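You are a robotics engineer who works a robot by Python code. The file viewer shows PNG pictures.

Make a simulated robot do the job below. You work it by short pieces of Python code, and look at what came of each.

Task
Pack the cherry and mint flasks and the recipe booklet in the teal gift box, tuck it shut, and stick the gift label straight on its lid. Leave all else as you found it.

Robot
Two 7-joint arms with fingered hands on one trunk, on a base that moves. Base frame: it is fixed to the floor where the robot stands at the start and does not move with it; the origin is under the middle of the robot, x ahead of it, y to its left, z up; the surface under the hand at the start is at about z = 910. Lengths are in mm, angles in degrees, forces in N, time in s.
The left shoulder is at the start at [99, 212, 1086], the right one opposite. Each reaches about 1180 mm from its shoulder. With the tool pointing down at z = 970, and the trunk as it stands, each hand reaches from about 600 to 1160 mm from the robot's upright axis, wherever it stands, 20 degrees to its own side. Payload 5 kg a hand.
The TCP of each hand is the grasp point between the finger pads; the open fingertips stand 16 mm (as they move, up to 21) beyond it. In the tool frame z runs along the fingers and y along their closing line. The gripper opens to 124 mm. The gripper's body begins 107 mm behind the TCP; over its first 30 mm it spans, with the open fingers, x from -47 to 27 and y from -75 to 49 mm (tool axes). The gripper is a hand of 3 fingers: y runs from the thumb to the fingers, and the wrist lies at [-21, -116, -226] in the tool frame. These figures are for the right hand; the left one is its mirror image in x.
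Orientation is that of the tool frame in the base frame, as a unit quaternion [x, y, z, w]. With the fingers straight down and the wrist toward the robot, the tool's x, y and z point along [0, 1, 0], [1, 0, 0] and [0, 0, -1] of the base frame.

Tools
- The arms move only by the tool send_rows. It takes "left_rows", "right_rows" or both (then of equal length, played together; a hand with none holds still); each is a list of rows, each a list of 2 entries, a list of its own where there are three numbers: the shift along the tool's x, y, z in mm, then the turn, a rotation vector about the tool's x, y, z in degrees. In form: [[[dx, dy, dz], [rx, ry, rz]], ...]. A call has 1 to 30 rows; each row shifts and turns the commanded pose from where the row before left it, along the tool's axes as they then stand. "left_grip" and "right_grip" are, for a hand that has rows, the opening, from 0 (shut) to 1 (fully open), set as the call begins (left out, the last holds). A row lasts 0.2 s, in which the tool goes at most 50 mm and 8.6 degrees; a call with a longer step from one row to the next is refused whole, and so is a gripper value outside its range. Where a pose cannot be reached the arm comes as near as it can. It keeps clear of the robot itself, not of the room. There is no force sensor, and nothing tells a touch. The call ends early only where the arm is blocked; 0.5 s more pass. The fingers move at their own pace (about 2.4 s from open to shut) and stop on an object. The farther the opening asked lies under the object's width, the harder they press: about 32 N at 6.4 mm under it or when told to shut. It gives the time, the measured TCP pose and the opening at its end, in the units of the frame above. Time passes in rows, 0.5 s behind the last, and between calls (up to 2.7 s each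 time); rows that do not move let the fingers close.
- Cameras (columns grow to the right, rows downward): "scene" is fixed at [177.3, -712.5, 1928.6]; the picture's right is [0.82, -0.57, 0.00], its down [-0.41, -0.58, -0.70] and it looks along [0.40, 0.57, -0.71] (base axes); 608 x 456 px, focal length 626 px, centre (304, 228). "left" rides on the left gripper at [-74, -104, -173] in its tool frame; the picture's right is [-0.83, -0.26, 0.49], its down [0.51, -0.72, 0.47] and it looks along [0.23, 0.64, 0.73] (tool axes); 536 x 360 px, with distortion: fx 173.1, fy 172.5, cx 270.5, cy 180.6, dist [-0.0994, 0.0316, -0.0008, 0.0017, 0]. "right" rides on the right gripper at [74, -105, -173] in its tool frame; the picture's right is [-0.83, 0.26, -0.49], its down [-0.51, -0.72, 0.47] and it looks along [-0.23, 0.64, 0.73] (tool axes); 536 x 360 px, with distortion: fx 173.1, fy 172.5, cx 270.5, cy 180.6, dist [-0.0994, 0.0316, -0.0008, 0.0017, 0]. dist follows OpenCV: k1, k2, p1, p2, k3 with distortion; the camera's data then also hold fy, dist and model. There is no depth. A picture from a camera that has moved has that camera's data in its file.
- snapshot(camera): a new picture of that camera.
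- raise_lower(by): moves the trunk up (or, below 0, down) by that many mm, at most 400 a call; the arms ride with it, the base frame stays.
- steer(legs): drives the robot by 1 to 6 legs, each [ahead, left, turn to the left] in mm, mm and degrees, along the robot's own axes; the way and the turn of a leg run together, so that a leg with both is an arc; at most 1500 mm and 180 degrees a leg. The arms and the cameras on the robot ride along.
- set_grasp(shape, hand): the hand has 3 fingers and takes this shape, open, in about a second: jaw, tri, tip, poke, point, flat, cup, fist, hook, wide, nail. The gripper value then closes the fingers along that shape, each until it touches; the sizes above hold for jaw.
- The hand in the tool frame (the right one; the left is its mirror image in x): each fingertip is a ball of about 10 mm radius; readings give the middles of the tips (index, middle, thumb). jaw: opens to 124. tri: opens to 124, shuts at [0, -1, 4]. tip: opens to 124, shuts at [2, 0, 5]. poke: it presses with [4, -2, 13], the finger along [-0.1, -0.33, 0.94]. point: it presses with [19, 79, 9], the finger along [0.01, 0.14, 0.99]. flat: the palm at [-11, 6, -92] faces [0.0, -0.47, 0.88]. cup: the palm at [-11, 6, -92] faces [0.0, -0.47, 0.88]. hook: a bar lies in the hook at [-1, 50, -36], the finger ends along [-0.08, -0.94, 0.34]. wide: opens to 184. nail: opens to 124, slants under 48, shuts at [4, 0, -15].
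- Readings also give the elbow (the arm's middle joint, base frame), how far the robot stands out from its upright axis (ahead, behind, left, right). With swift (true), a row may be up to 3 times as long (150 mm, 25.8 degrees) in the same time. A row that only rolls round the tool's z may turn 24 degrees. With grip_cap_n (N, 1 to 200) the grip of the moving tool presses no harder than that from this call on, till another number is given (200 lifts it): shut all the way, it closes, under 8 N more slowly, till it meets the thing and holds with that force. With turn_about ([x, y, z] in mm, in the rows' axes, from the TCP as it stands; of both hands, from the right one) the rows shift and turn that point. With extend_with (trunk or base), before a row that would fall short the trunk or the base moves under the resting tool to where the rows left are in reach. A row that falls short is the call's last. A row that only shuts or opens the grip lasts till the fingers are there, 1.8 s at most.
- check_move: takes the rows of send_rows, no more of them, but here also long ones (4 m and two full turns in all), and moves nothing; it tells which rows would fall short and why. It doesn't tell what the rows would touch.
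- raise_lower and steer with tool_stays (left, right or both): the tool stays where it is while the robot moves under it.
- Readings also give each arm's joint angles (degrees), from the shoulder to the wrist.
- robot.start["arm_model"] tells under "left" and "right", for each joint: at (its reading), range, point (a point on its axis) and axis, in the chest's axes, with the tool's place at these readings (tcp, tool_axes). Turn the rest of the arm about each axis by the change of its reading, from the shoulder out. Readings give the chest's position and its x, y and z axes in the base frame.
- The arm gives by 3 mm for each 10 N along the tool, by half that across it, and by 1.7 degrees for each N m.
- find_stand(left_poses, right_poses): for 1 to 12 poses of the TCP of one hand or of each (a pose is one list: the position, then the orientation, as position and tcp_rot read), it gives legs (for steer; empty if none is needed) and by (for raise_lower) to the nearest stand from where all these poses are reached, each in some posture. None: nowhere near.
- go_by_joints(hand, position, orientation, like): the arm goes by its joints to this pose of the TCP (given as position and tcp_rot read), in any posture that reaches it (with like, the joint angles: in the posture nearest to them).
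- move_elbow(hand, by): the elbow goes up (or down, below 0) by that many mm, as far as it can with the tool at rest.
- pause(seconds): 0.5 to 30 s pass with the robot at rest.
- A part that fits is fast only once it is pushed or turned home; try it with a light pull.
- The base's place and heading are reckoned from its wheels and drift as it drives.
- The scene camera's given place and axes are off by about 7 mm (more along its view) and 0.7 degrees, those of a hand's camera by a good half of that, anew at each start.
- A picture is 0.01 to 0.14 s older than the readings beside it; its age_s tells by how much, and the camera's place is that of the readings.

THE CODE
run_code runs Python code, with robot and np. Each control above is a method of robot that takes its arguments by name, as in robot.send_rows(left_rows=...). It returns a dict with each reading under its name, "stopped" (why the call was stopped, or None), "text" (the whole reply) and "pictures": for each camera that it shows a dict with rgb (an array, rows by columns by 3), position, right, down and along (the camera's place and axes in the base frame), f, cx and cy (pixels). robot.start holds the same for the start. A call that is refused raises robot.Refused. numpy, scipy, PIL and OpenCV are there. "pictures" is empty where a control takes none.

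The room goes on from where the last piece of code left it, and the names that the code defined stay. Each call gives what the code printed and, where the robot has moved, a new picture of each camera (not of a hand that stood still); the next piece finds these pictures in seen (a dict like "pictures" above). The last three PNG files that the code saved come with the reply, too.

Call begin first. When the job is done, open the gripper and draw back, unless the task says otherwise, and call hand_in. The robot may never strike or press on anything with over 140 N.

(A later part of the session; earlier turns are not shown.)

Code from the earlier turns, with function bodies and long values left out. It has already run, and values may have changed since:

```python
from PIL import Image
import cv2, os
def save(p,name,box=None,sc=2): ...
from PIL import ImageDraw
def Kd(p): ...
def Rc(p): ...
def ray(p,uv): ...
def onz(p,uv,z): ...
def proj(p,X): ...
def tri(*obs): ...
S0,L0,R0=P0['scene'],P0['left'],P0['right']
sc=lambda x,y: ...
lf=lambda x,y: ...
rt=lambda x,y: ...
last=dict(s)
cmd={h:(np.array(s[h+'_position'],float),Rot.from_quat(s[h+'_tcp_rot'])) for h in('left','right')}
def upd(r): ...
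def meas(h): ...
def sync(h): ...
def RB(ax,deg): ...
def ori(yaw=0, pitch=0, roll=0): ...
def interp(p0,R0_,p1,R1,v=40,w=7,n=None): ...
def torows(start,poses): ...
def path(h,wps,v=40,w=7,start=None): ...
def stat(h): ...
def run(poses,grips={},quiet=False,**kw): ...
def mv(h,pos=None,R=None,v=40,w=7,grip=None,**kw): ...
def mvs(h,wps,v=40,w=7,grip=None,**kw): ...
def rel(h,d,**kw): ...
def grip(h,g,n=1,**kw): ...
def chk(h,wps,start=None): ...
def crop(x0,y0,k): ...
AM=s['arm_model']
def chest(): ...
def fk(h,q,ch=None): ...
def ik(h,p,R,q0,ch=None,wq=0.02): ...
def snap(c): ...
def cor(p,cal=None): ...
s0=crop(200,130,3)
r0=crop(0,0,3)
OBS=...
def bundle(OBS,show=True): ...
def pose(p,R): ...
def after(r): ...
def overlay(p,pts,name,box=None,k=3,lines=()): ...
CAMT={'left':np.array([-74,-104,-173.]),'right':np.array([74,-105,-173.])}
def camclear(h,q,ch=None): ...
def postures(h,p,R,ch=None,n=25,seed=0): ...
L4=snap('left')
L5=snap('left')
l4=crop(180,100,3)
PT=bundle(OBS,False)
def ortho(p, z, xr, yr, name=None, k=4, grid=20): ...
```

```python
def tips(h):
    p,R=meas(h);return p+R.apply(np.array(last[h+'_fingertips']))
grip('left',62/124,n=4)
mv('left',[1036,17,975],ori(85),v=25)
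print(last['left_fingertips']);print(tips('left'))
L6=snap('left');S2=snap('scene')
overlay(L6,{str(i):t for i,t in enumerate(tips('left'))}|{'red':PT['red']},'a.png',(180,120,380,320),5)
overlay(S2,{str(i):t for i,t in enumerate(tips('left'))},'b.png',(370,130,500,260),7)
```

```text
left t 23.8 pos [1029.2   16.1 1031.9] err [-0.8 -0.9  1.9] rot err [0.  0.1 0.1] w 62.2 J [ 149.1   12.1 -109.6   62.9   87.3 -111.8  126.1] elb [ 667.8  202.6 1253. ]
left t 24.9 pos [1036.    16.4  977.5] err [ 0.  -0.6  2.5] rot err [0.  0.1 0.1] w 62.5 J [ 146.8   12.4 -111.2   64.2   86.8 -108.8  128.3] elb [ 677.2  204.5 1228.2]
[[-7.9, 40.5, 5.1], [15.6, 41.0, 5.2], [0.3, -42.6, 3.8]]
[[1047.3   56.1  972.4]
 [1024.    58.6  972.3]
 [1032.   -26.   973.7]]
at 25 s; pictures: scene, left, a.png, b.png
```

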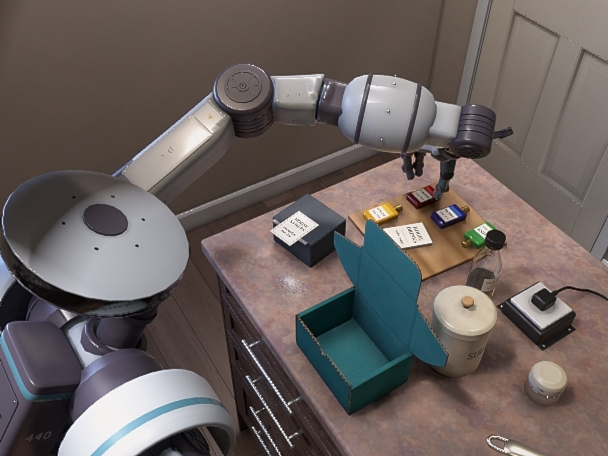

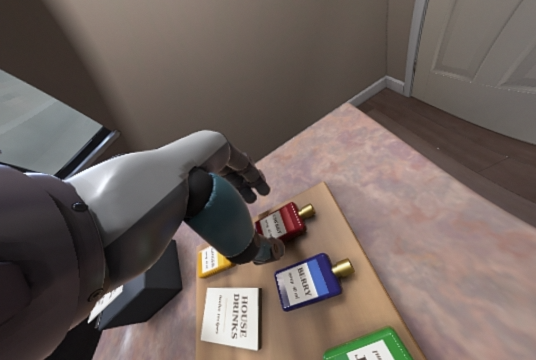

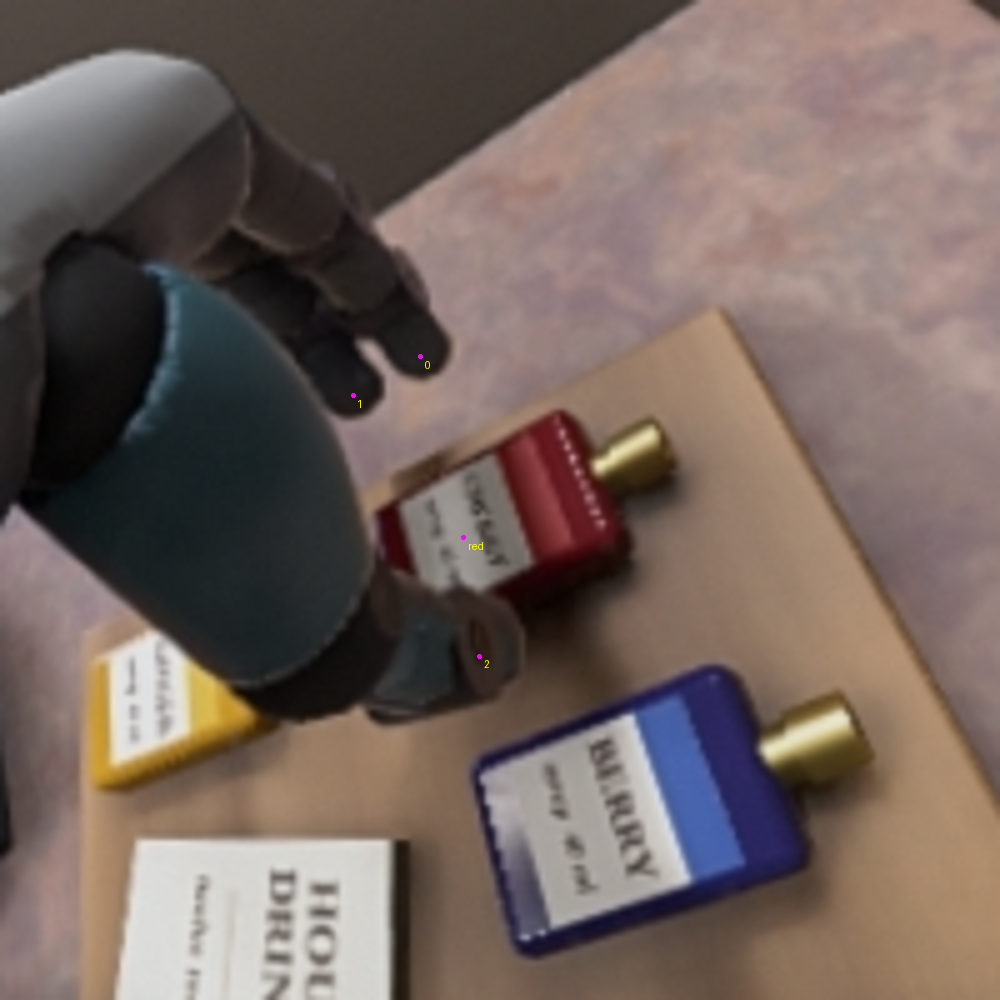

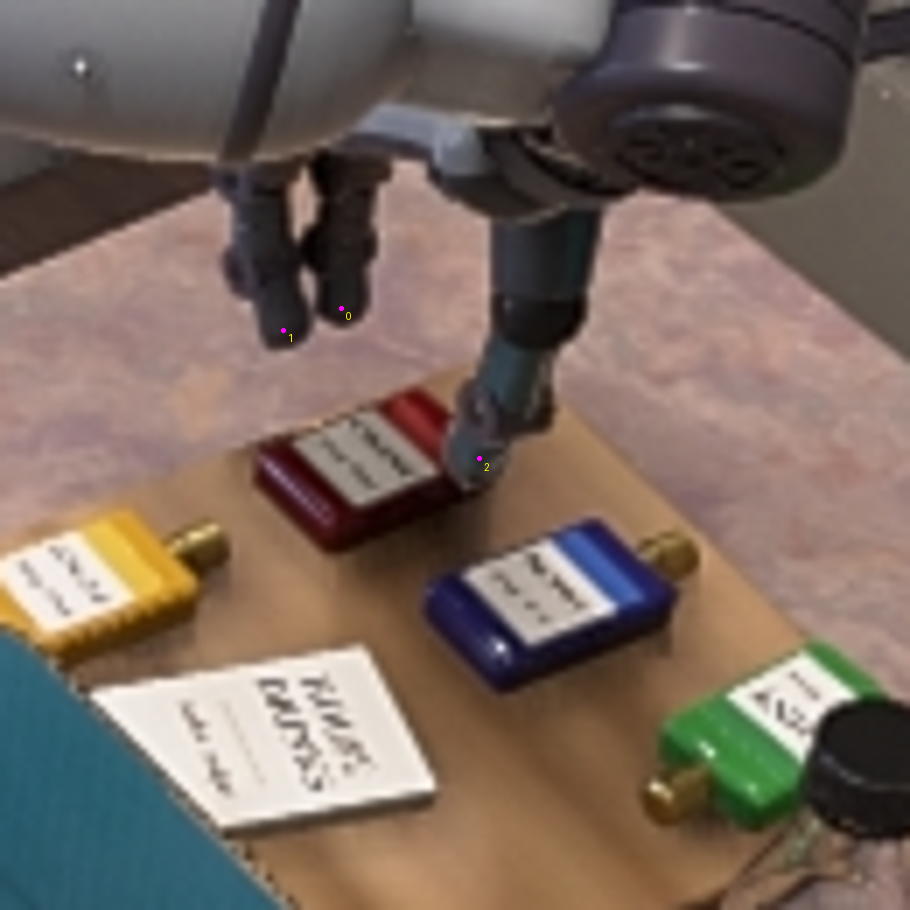

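```python
mv('left',[1037,19,944],ori(85),v=15)
for z in(941,939,937,935,933):
    mv('left',[1037,19,z],quiet=True);p,R=meas('left');print(z,p-cmd['left'][0],np.degrees((R*cmd['left'][1].inv()).as_rotvec()),last['left_fingertips'])
L7=snap('left');S2=snap('scene')
overlay(L7,{str(i):t for i,t in enumerate(tips('left'))}|{'red':PT['red']},'a.png',(180,120,380,320),5)
overlay(S2,{str(i):t for i,t in enumerate(tips('left'))},'b.png',(370,130,500,260),7)
```

```text
left t 25.9 pos [1035.9   19.2  945.7] err [-1.1  0.2  1.7] rot err [0.  0.1 0.1] w 62.5 J [ 145.2   12.6 -112.3   65.2   86.5 -107.   129.8] elb [ 682.2  206.  1217.5]
941 [-1.   0.5  2.6] [0.  0.1 0.1] [[-7.9, 40.5, 5.1], [15.6, 41.0, 5.2], [0.3, -42.6, 3.8]]
939 [-1.   0.7  0.8] [0.  0.1 0.1] [[-7.9, 40.5, 5.1], [15.6, 41.0, 5.2], [0.3, -42.6, 3.8]]
937 [-0.5 -0.4  0.6] [0.  0.1 0.1] [[-7.9, 40.5, 5.1], [15.6, 41.0, 5.2], [0.3, -42.6, 3.8]]
935 [-2.2  0.4  3.1] [0.  0.1 0.1] [[-7.9, 40.5, 5.1], [15.6, 41.0, 5.2], [0.3, -42.6, 3.8]]
933 [-2.3  0.4  5. ] [-0.  -0.   0.1] [[-7.9, 40.5, 5.1], [15.6, 41.0, 5.2], [0.3, -42.6, 3.8]]
at 29 s; pictures: scene, left, a.png, b.png
```

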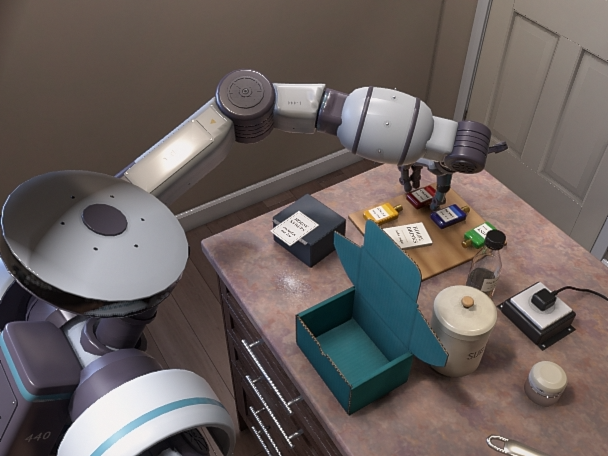

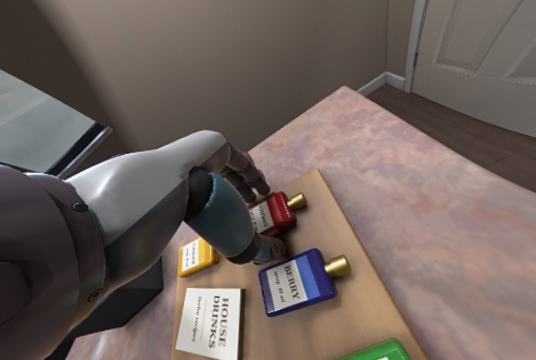

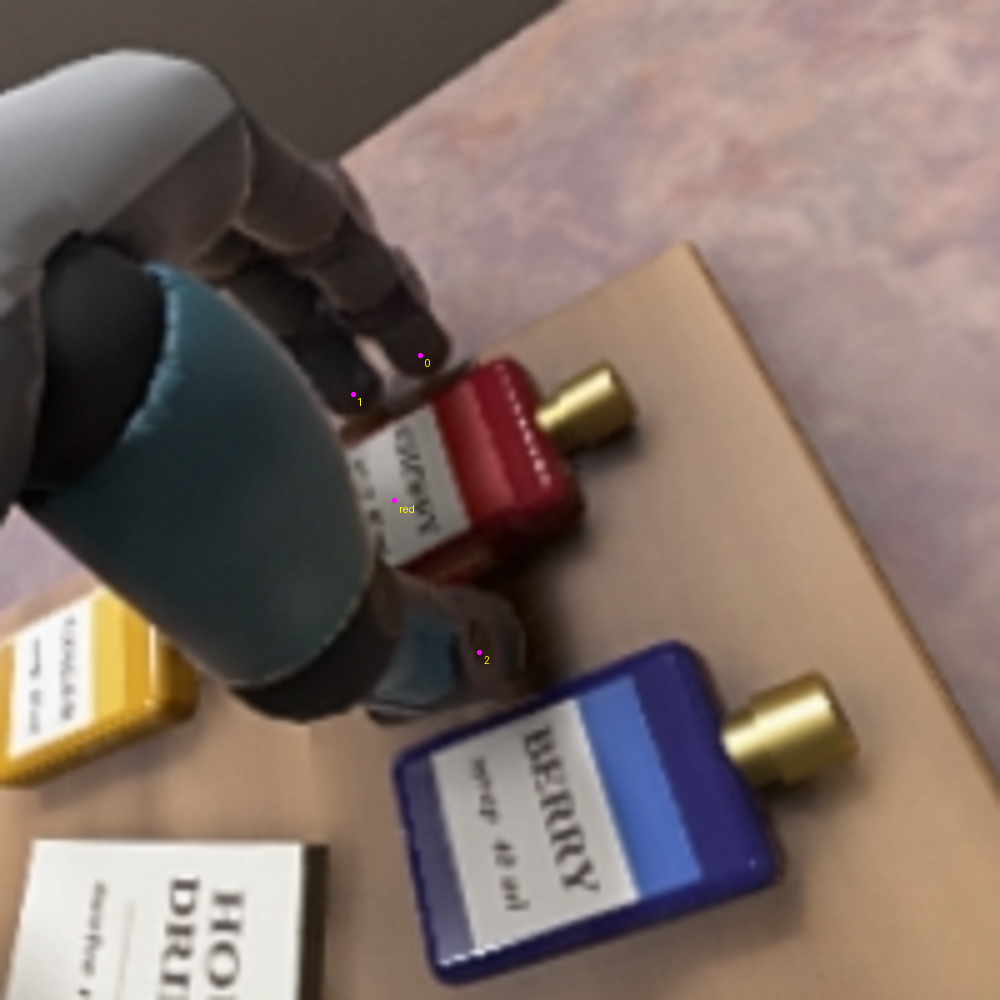

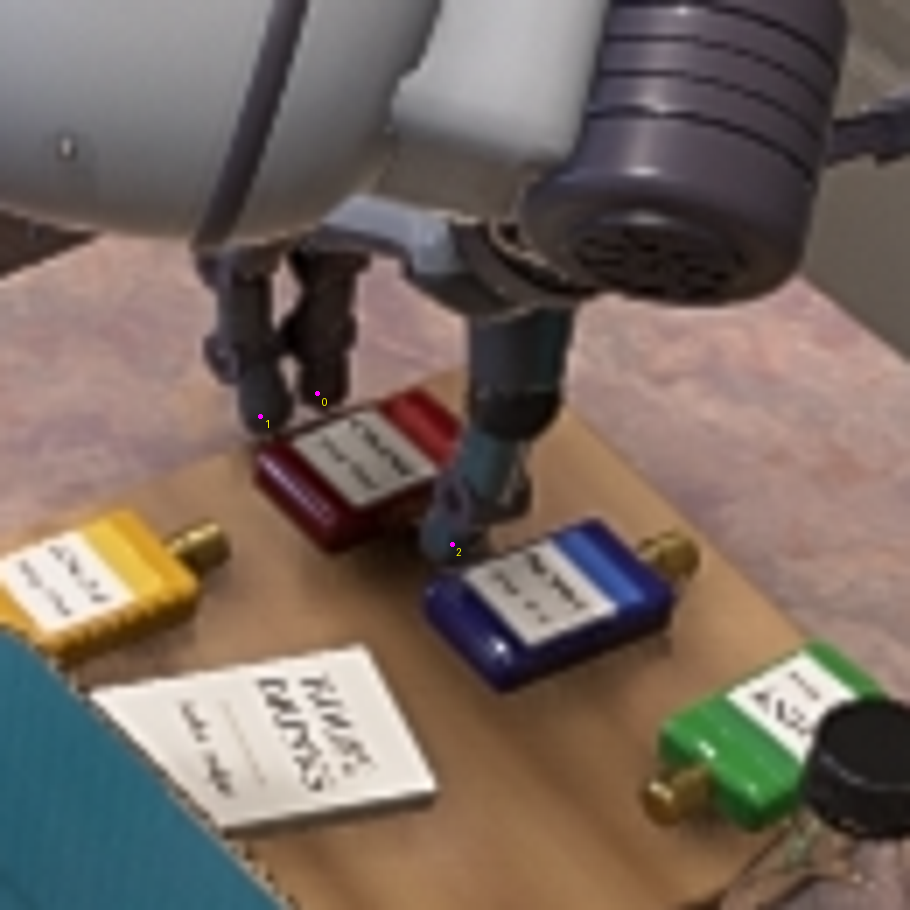

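```python
mv('left',[1037,18,938])
grip('left',0,n=1,grip_cap_n=20)
grip('left',0,n=2);print(last['left_fingertips'])
mv('left',[1037,18,965],v=8)
mv('left',[1030,18,1020],v=20)
print(last['left_fingertips'])
L7=snap('left');S2=snap('scene')
overlay(L7,{},'a.png',(180,120,380,320),5)
overlay(S2,{},'b.png',(370,110,500,240),7)
```

```text
left t 29.1 pos [1036.3   18.5  939.2] err [-0.7  0.5  1.2] rot err [0.  0.1 0.1] w 62.4 J [ 144.7   12.7 -112.    65.4   86.1 -106.9  130.1] elb [ 684.1  208.  1214. ]
left t 30.7 pos [1036.2   18.6  939.2] err [-0.8  0.6  1.2] rot err [0.  0.1 0.1] w 39.5 J [ 144.7   12.7 -112.    65.4   86.1 -106.9  130.1] elb [ 684.1  208.  1214. ]
left t 31.2 pos [1036.1   18.6  939.3] err [-0.9  0.6  1.3] rot err [0.  0.1 0.1] w 39.2 J [ 144.7   12.7 -112.    65.4   86.1 -106.9  130.1] elb [ 684.1  208.  1214. ]
[[-8.8, 26.5, 5.5], [14.8, 27.3, 5.2], [0.3, -33.1, 4.1]]
left t 32.5 pos [1036.2   18.5  967.4] err [-0.8  0.5  2.4] rot err [0.  0.1 0.1] w 39.2 J [ 145.8   12.4 -111.6   64.3   86.5 -108.   128.8] elb [ 682.7  201.3 1226. ]
left t 33.5 pos [1028.    19.2 1021.7] err [-2.   1.2  1.7] rot err [0.  0.1 0.1] w 39.2 J [ 148.    12.6 -109.8   63.7   86.9 -111.   126.9] elb [ 672.1  202.2 1254.4]
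[[-8.8, 26.5, 5.5], [14.8, 27.3, 5.2], [0.3, -33.1, 4.1]]
at 33 s; pictures: scene, left, a.png, b.png
```

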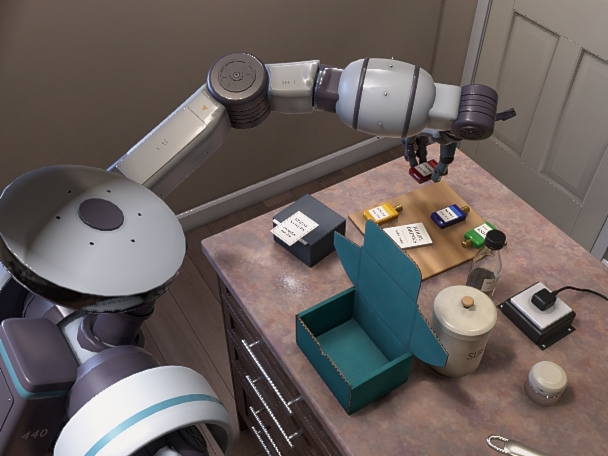

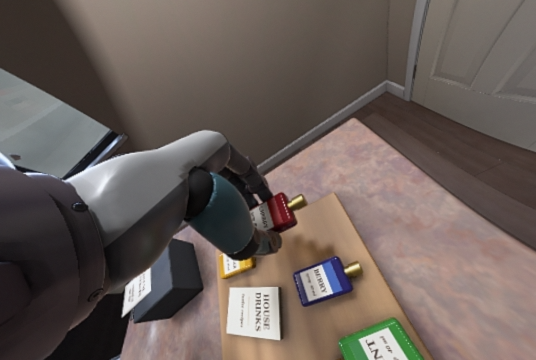

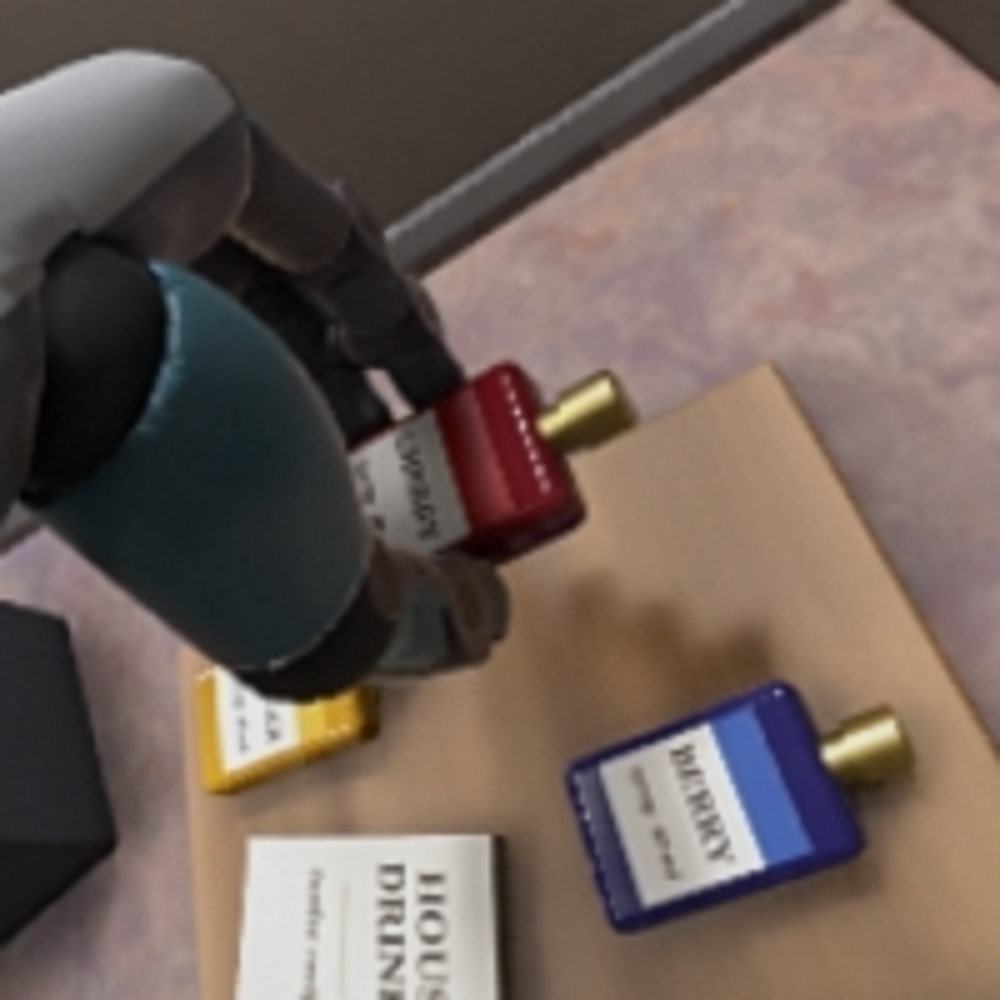

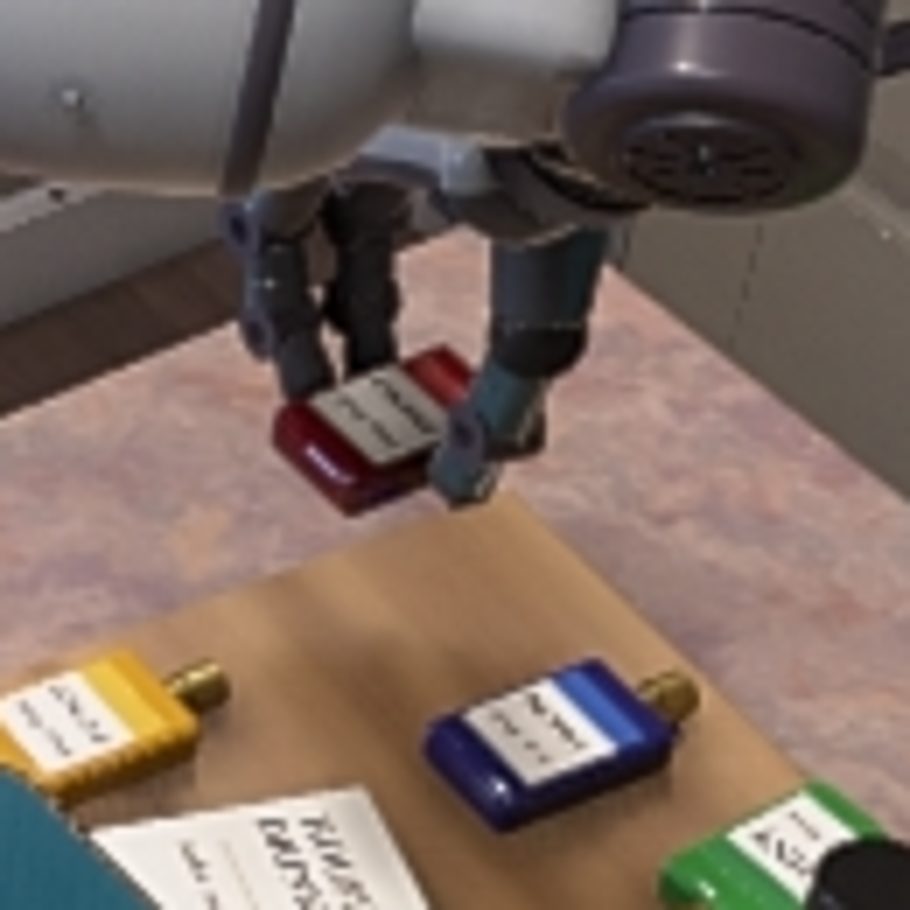

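```python
mvs('left',[([980,30,1080],ori(40)),([800,40,1090],ori(-35))])
S3=snap('scene')
p,R=meas('left')
lines=[[p+R.apply([0,y,z]) for z in(20,-140)] for y in range(-80,81,20)]+[[p+R.apply([0,y,z]) for y in(-80,80)] for z in range(20,-141,-20)]
c_=proj(cor(S3),p)[0].astype(int)
overlay(S3,{'tcp':p},'a.png',(c_[0]-80,c_[1]-130,c_[0]+70,c_[1]+30),6,lines)
```

```text
left t 37.5 pos [ 800.    41.5 1093.7] err [0.  1.5 3.7] rot err [-0.  -0.2  0. ] w 38.7 J [147.4  54.3 -85.4 117.3  92.4 -71.4  32. ] elb [ 512.5  501.8 1206. ]
at 37 s; pictures: scene, left, a.png
```

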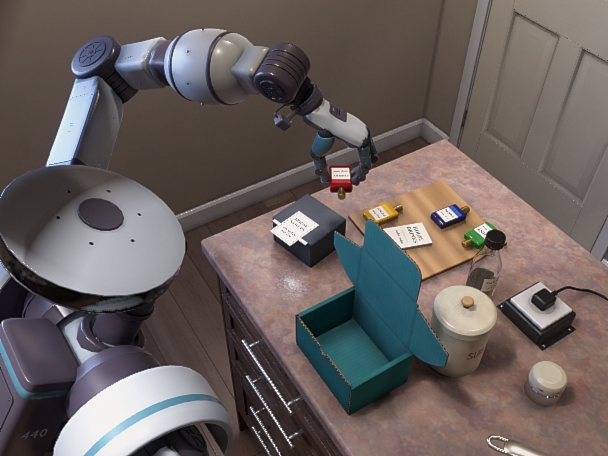

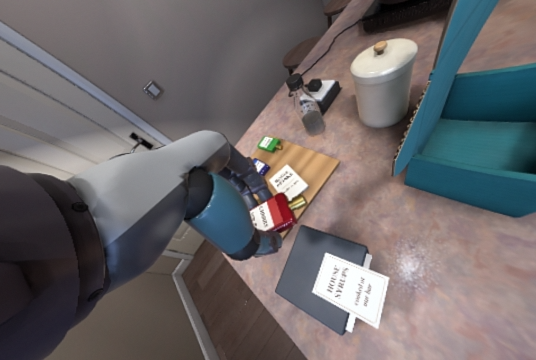

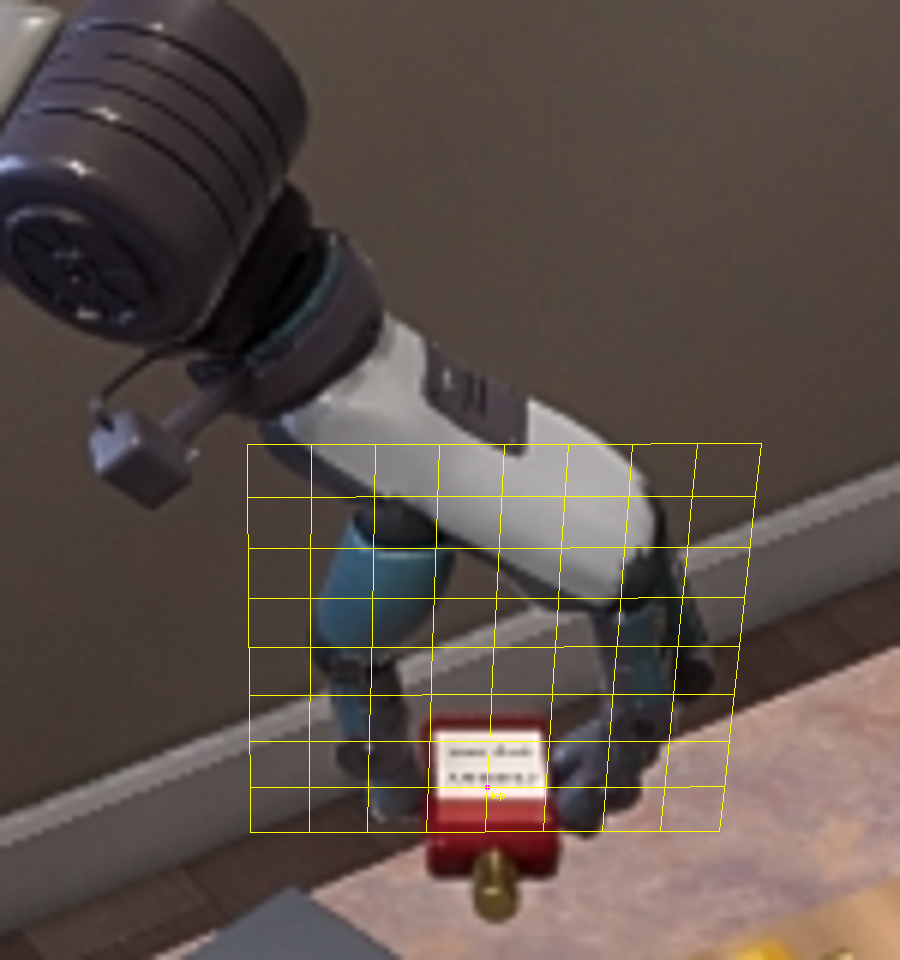

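```python
BY=-3.4;BC=np.array([626,-231,0.])
def B(u,v,z): return BC+RB('z',BY).apply([u,v,z])
def BR(yaw=0,pitch=0,roll=0): return RB('z',BY)*RB('y',-pitch)*RB('x',roll)*ori(yaw)
chk('left',[([620,30,1090],BR(-90)),(B(-10,5,1060),BR(-90,6)),(B(14,5,940),BR(-90,6))])
mvs('left',[([620,30,1090],BR(-90)),(B(-10,5,1060),BR(-90,6))])
L8=snap('left');S3=snap('scene')
def boxlines(z0=918,z1=1005):
    return [[B(u,v,z) for u,v in[(-64,-90),(-64,90),(64,90),(64,-90),(-64,-90)]] for z in(z1,)]+[[B(u,v,z0+3) for u,v in[(-61,-80),(-61,80),(61,80),(61,-80),(-61,-80)]]]
overlay(L8,{},'a.png',(150,60,450,360),3.5,boxlines())
overlay(S3,{},'b.png',(240,160,480,430),4,boxlines())
```

```text
every row is in reach
left fingertips at the last pose, as now bent (base frame): [[631.0, -255.0, 937.0], [654.0, -257.0, 940.0], [642.0, -195.0, 939.0]]
left t 41.2 pos [ 615.8 -225.1 1062.8] err [-0.5  0.3  2.8] rot err [-0.   0.6  0.1] w 38.5 J [145.5  28.3 -82.6 122.6 106.4 -57.6   2.9] elb [ 636.3  329.3 1242.5]
at 41 s; pictures: scene, left, a.png, b.png
```

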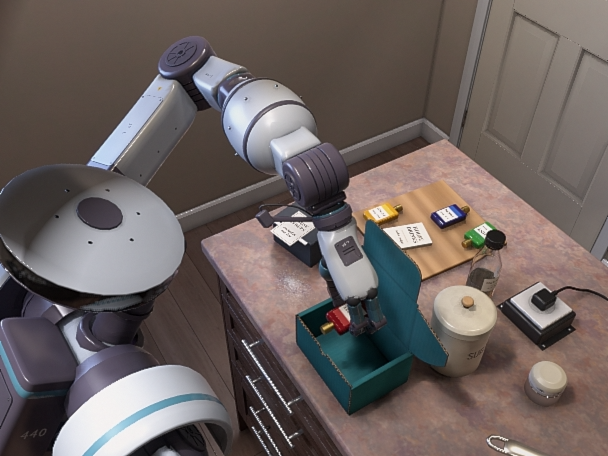

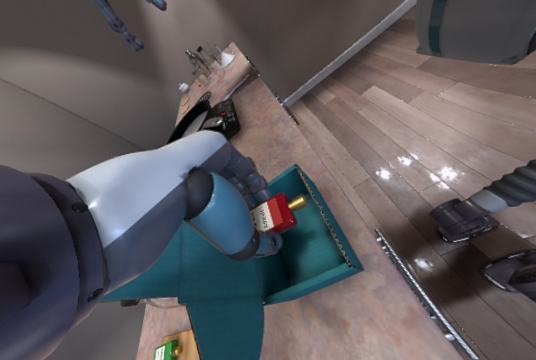

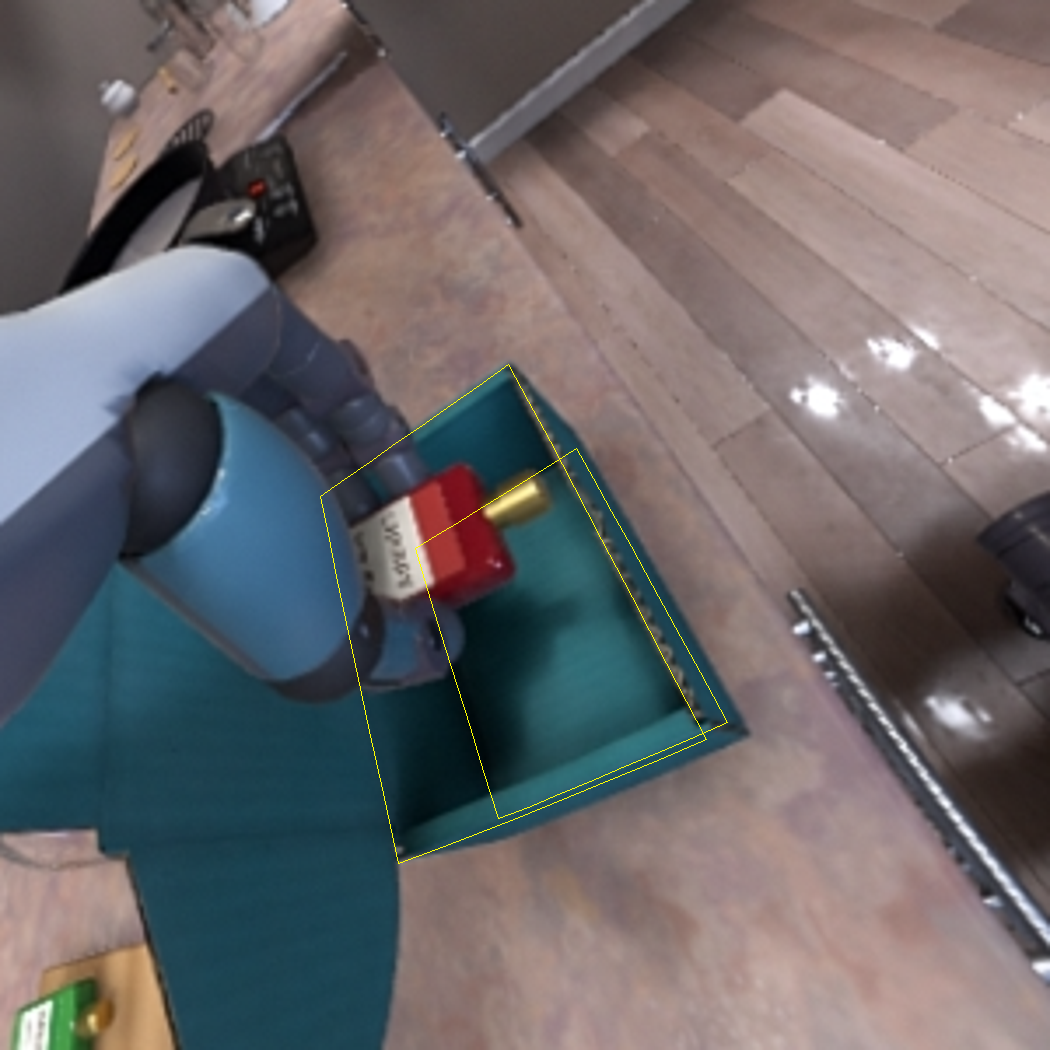

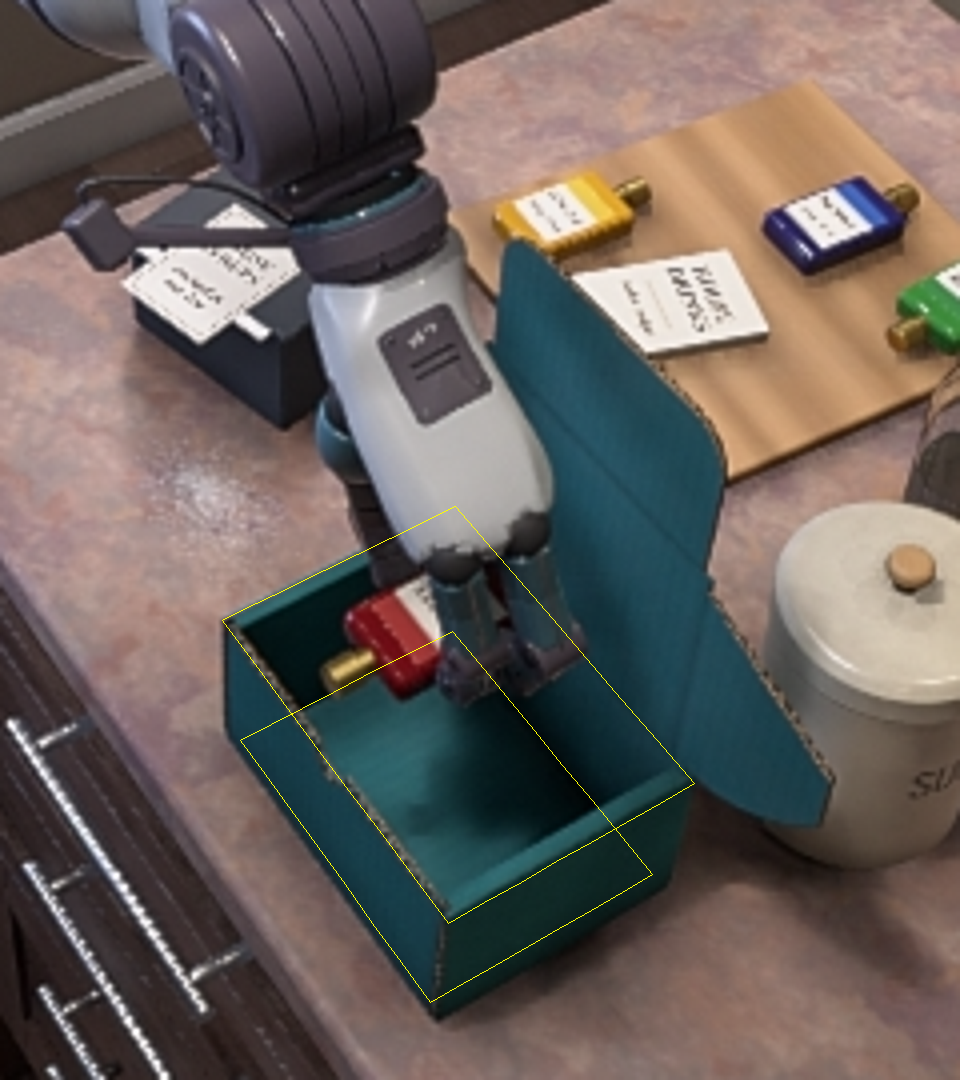

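```python
mvs('left',[(B(12,3,1030),BR(-90,6),20),(B(13,3,985),None,15),(B(13,3,948),None,10)])
L8=snap('left');S3=snap('scene')
overlay(L8,{},'a.png',(150,60,450,360),3.5,boxlines())
overlay(S3,{},'b.png',(260,200,460,430),4.5,boxlines()[:1])
```

```text
left t 43.7 pos [ 639.8 -230.8  951. ] err [ 0.6 -2.   3. ] rot err [-0.   0.4  0.1] w 38.5 J [136.5  28.3 -90.2 124.5  93.  -51.8   3.4] elb [ 657.   328.2 1181.5]
at 44 s; pictures: scene, left, a.png, b.png
```

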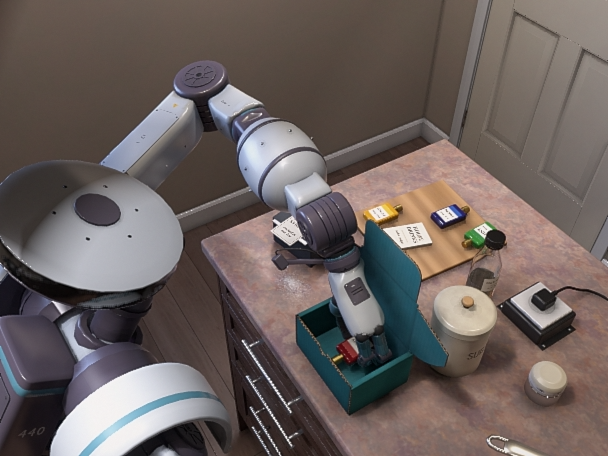

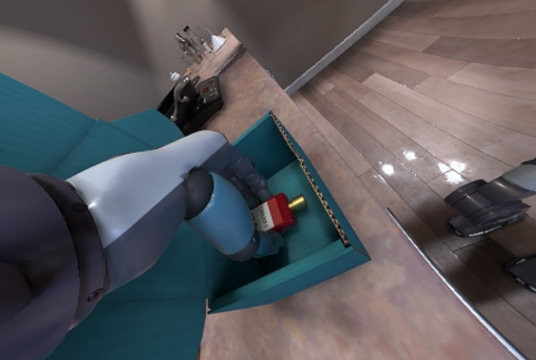

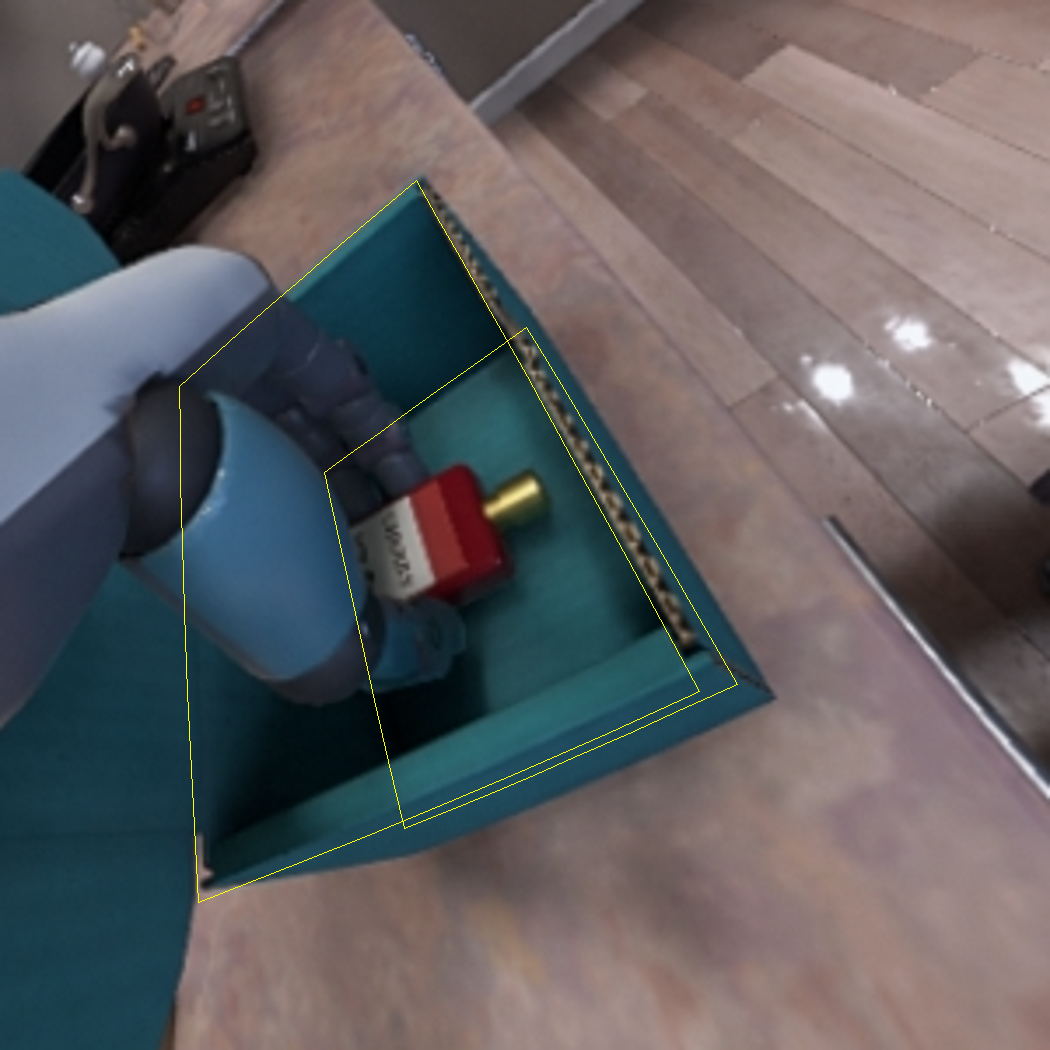

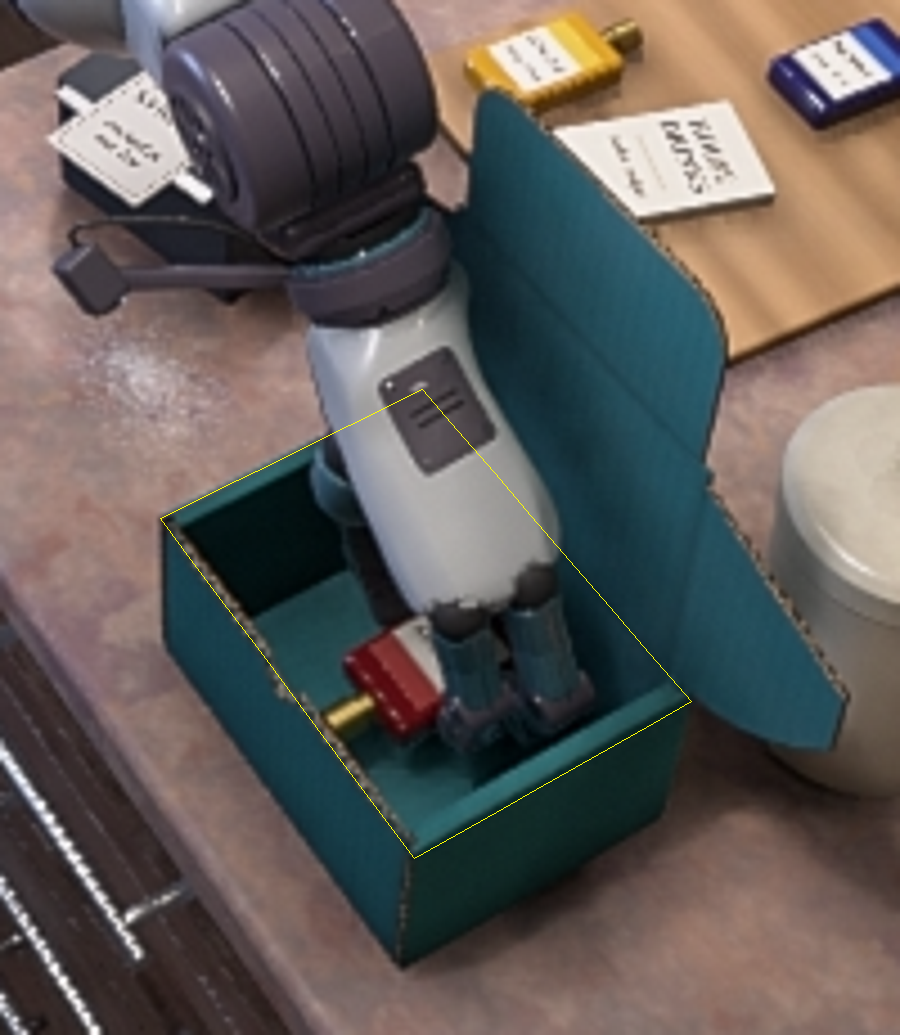

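```python
def probe(h,d,n,verbose=True):
    for i in range(n):
        rel(h,d,quiet=True);p,R=meas(h)
        print(cmd[h][0],'meas',p,'err',p-cmd[h][0],np.degrees((R*cmd[h][1].inv()).as_rotvec()),last[h+'_grip_width'])
mv('left',B(13,4,940),v=5)
probe('left',[0,0,-2],4)
L8=snap('left');overlay(L8,{},'a.png',(200,120,380,300),5)
```

```text
left t 44.6 pos [ 638.8 -228.2  944.4] err [-0.4 -0.4  4.4] rot err [-0.   0.3  0.1] w 38.5 J [135.9  28.6 -90.7 124.8  92.  -51.5   3.5] elb [ 656.1  330.6 1175.5]
[ 639.2 -227.8  938. ] meas [ 639.1 -230.3  940.8] err [-0.1 -2.5  2.8] [-0.   0.3  0.1] 38.5
[ 639.2 -227.8  936. ] meas [ 638.8 -229.9  937.6] err [-0.4 -2.1  1.6] [-0.   0.4  0.1] 38.5
[ 639.2 -227.8  934. ] meas [ 639.  -228.9  938.1] err [-0.2 -1.1  4.1] [-0.   0.3  0.1] 38.5
[ 639.2 -227.8  932. ] meas [ 638.7 -228.2  935. ] err [-0.5 -0.4  3. ] [-0.   0.3  0.1] 38.5
at 47 s; pictures: scene, left, a.png
```

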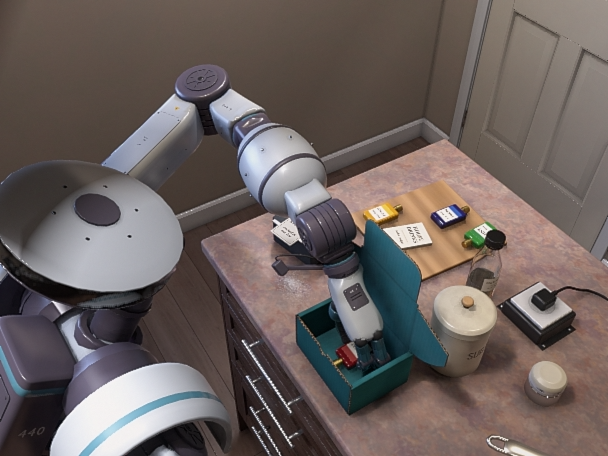

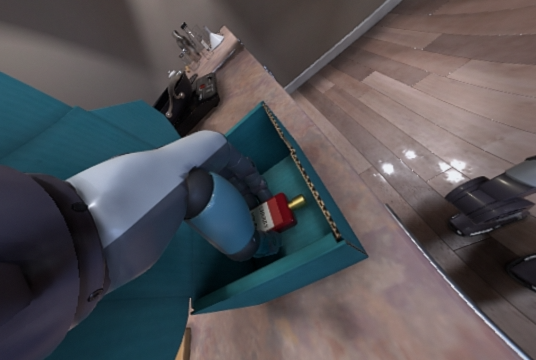

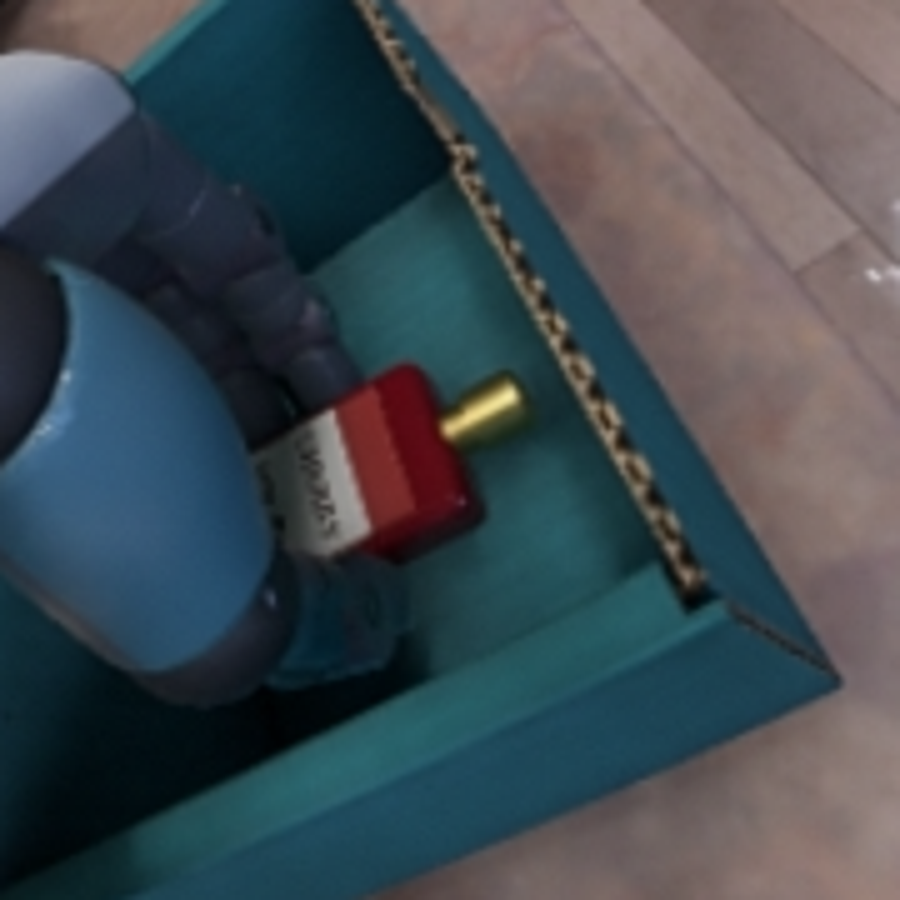

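```python
probe('left',[0,0,-2],1)
grip('left',50/124,n=4)
mv('left',B(10,4,1030),v=15)
L8=snap('left');S3=snap('scene')
overlay(L8,{},'a.png',(150,60,450,360),3.5,boxlines())
overlay(S3,{},'b.png',(260,200,460,430),4.5,boxlines()[:1])
```

```text
[ 639.2 -227.8  930. ] meas [ 639.4 -228.4  934. ] err [ 0.2 -0.6  4. ] [-0.   0.4  0.1] 38.5
left t 49.0 pos [ 640.4 -229.1  933.8] err [ 1.2 -1.3  3.8] rot err [-0.   0.3  0.1] w 49.4 J [135.1  28.5 -91.2 124.9  90.8 -51.2   3.8] elb [ 658.3  332.3 1170. ]
left t 50.9 pos [ 636.5 -228.4 1034.9] err [ 0.3 -0.8  4.9] rot err [-0.   0.3  0.1] w 49.4 J [141.6  28.2 -83.7 121.8 102.4 -57.2   1.3] elb [ 646.2  328.5 1217.1]
at 51 s; pictures: scene, left, a.png, b.png
```

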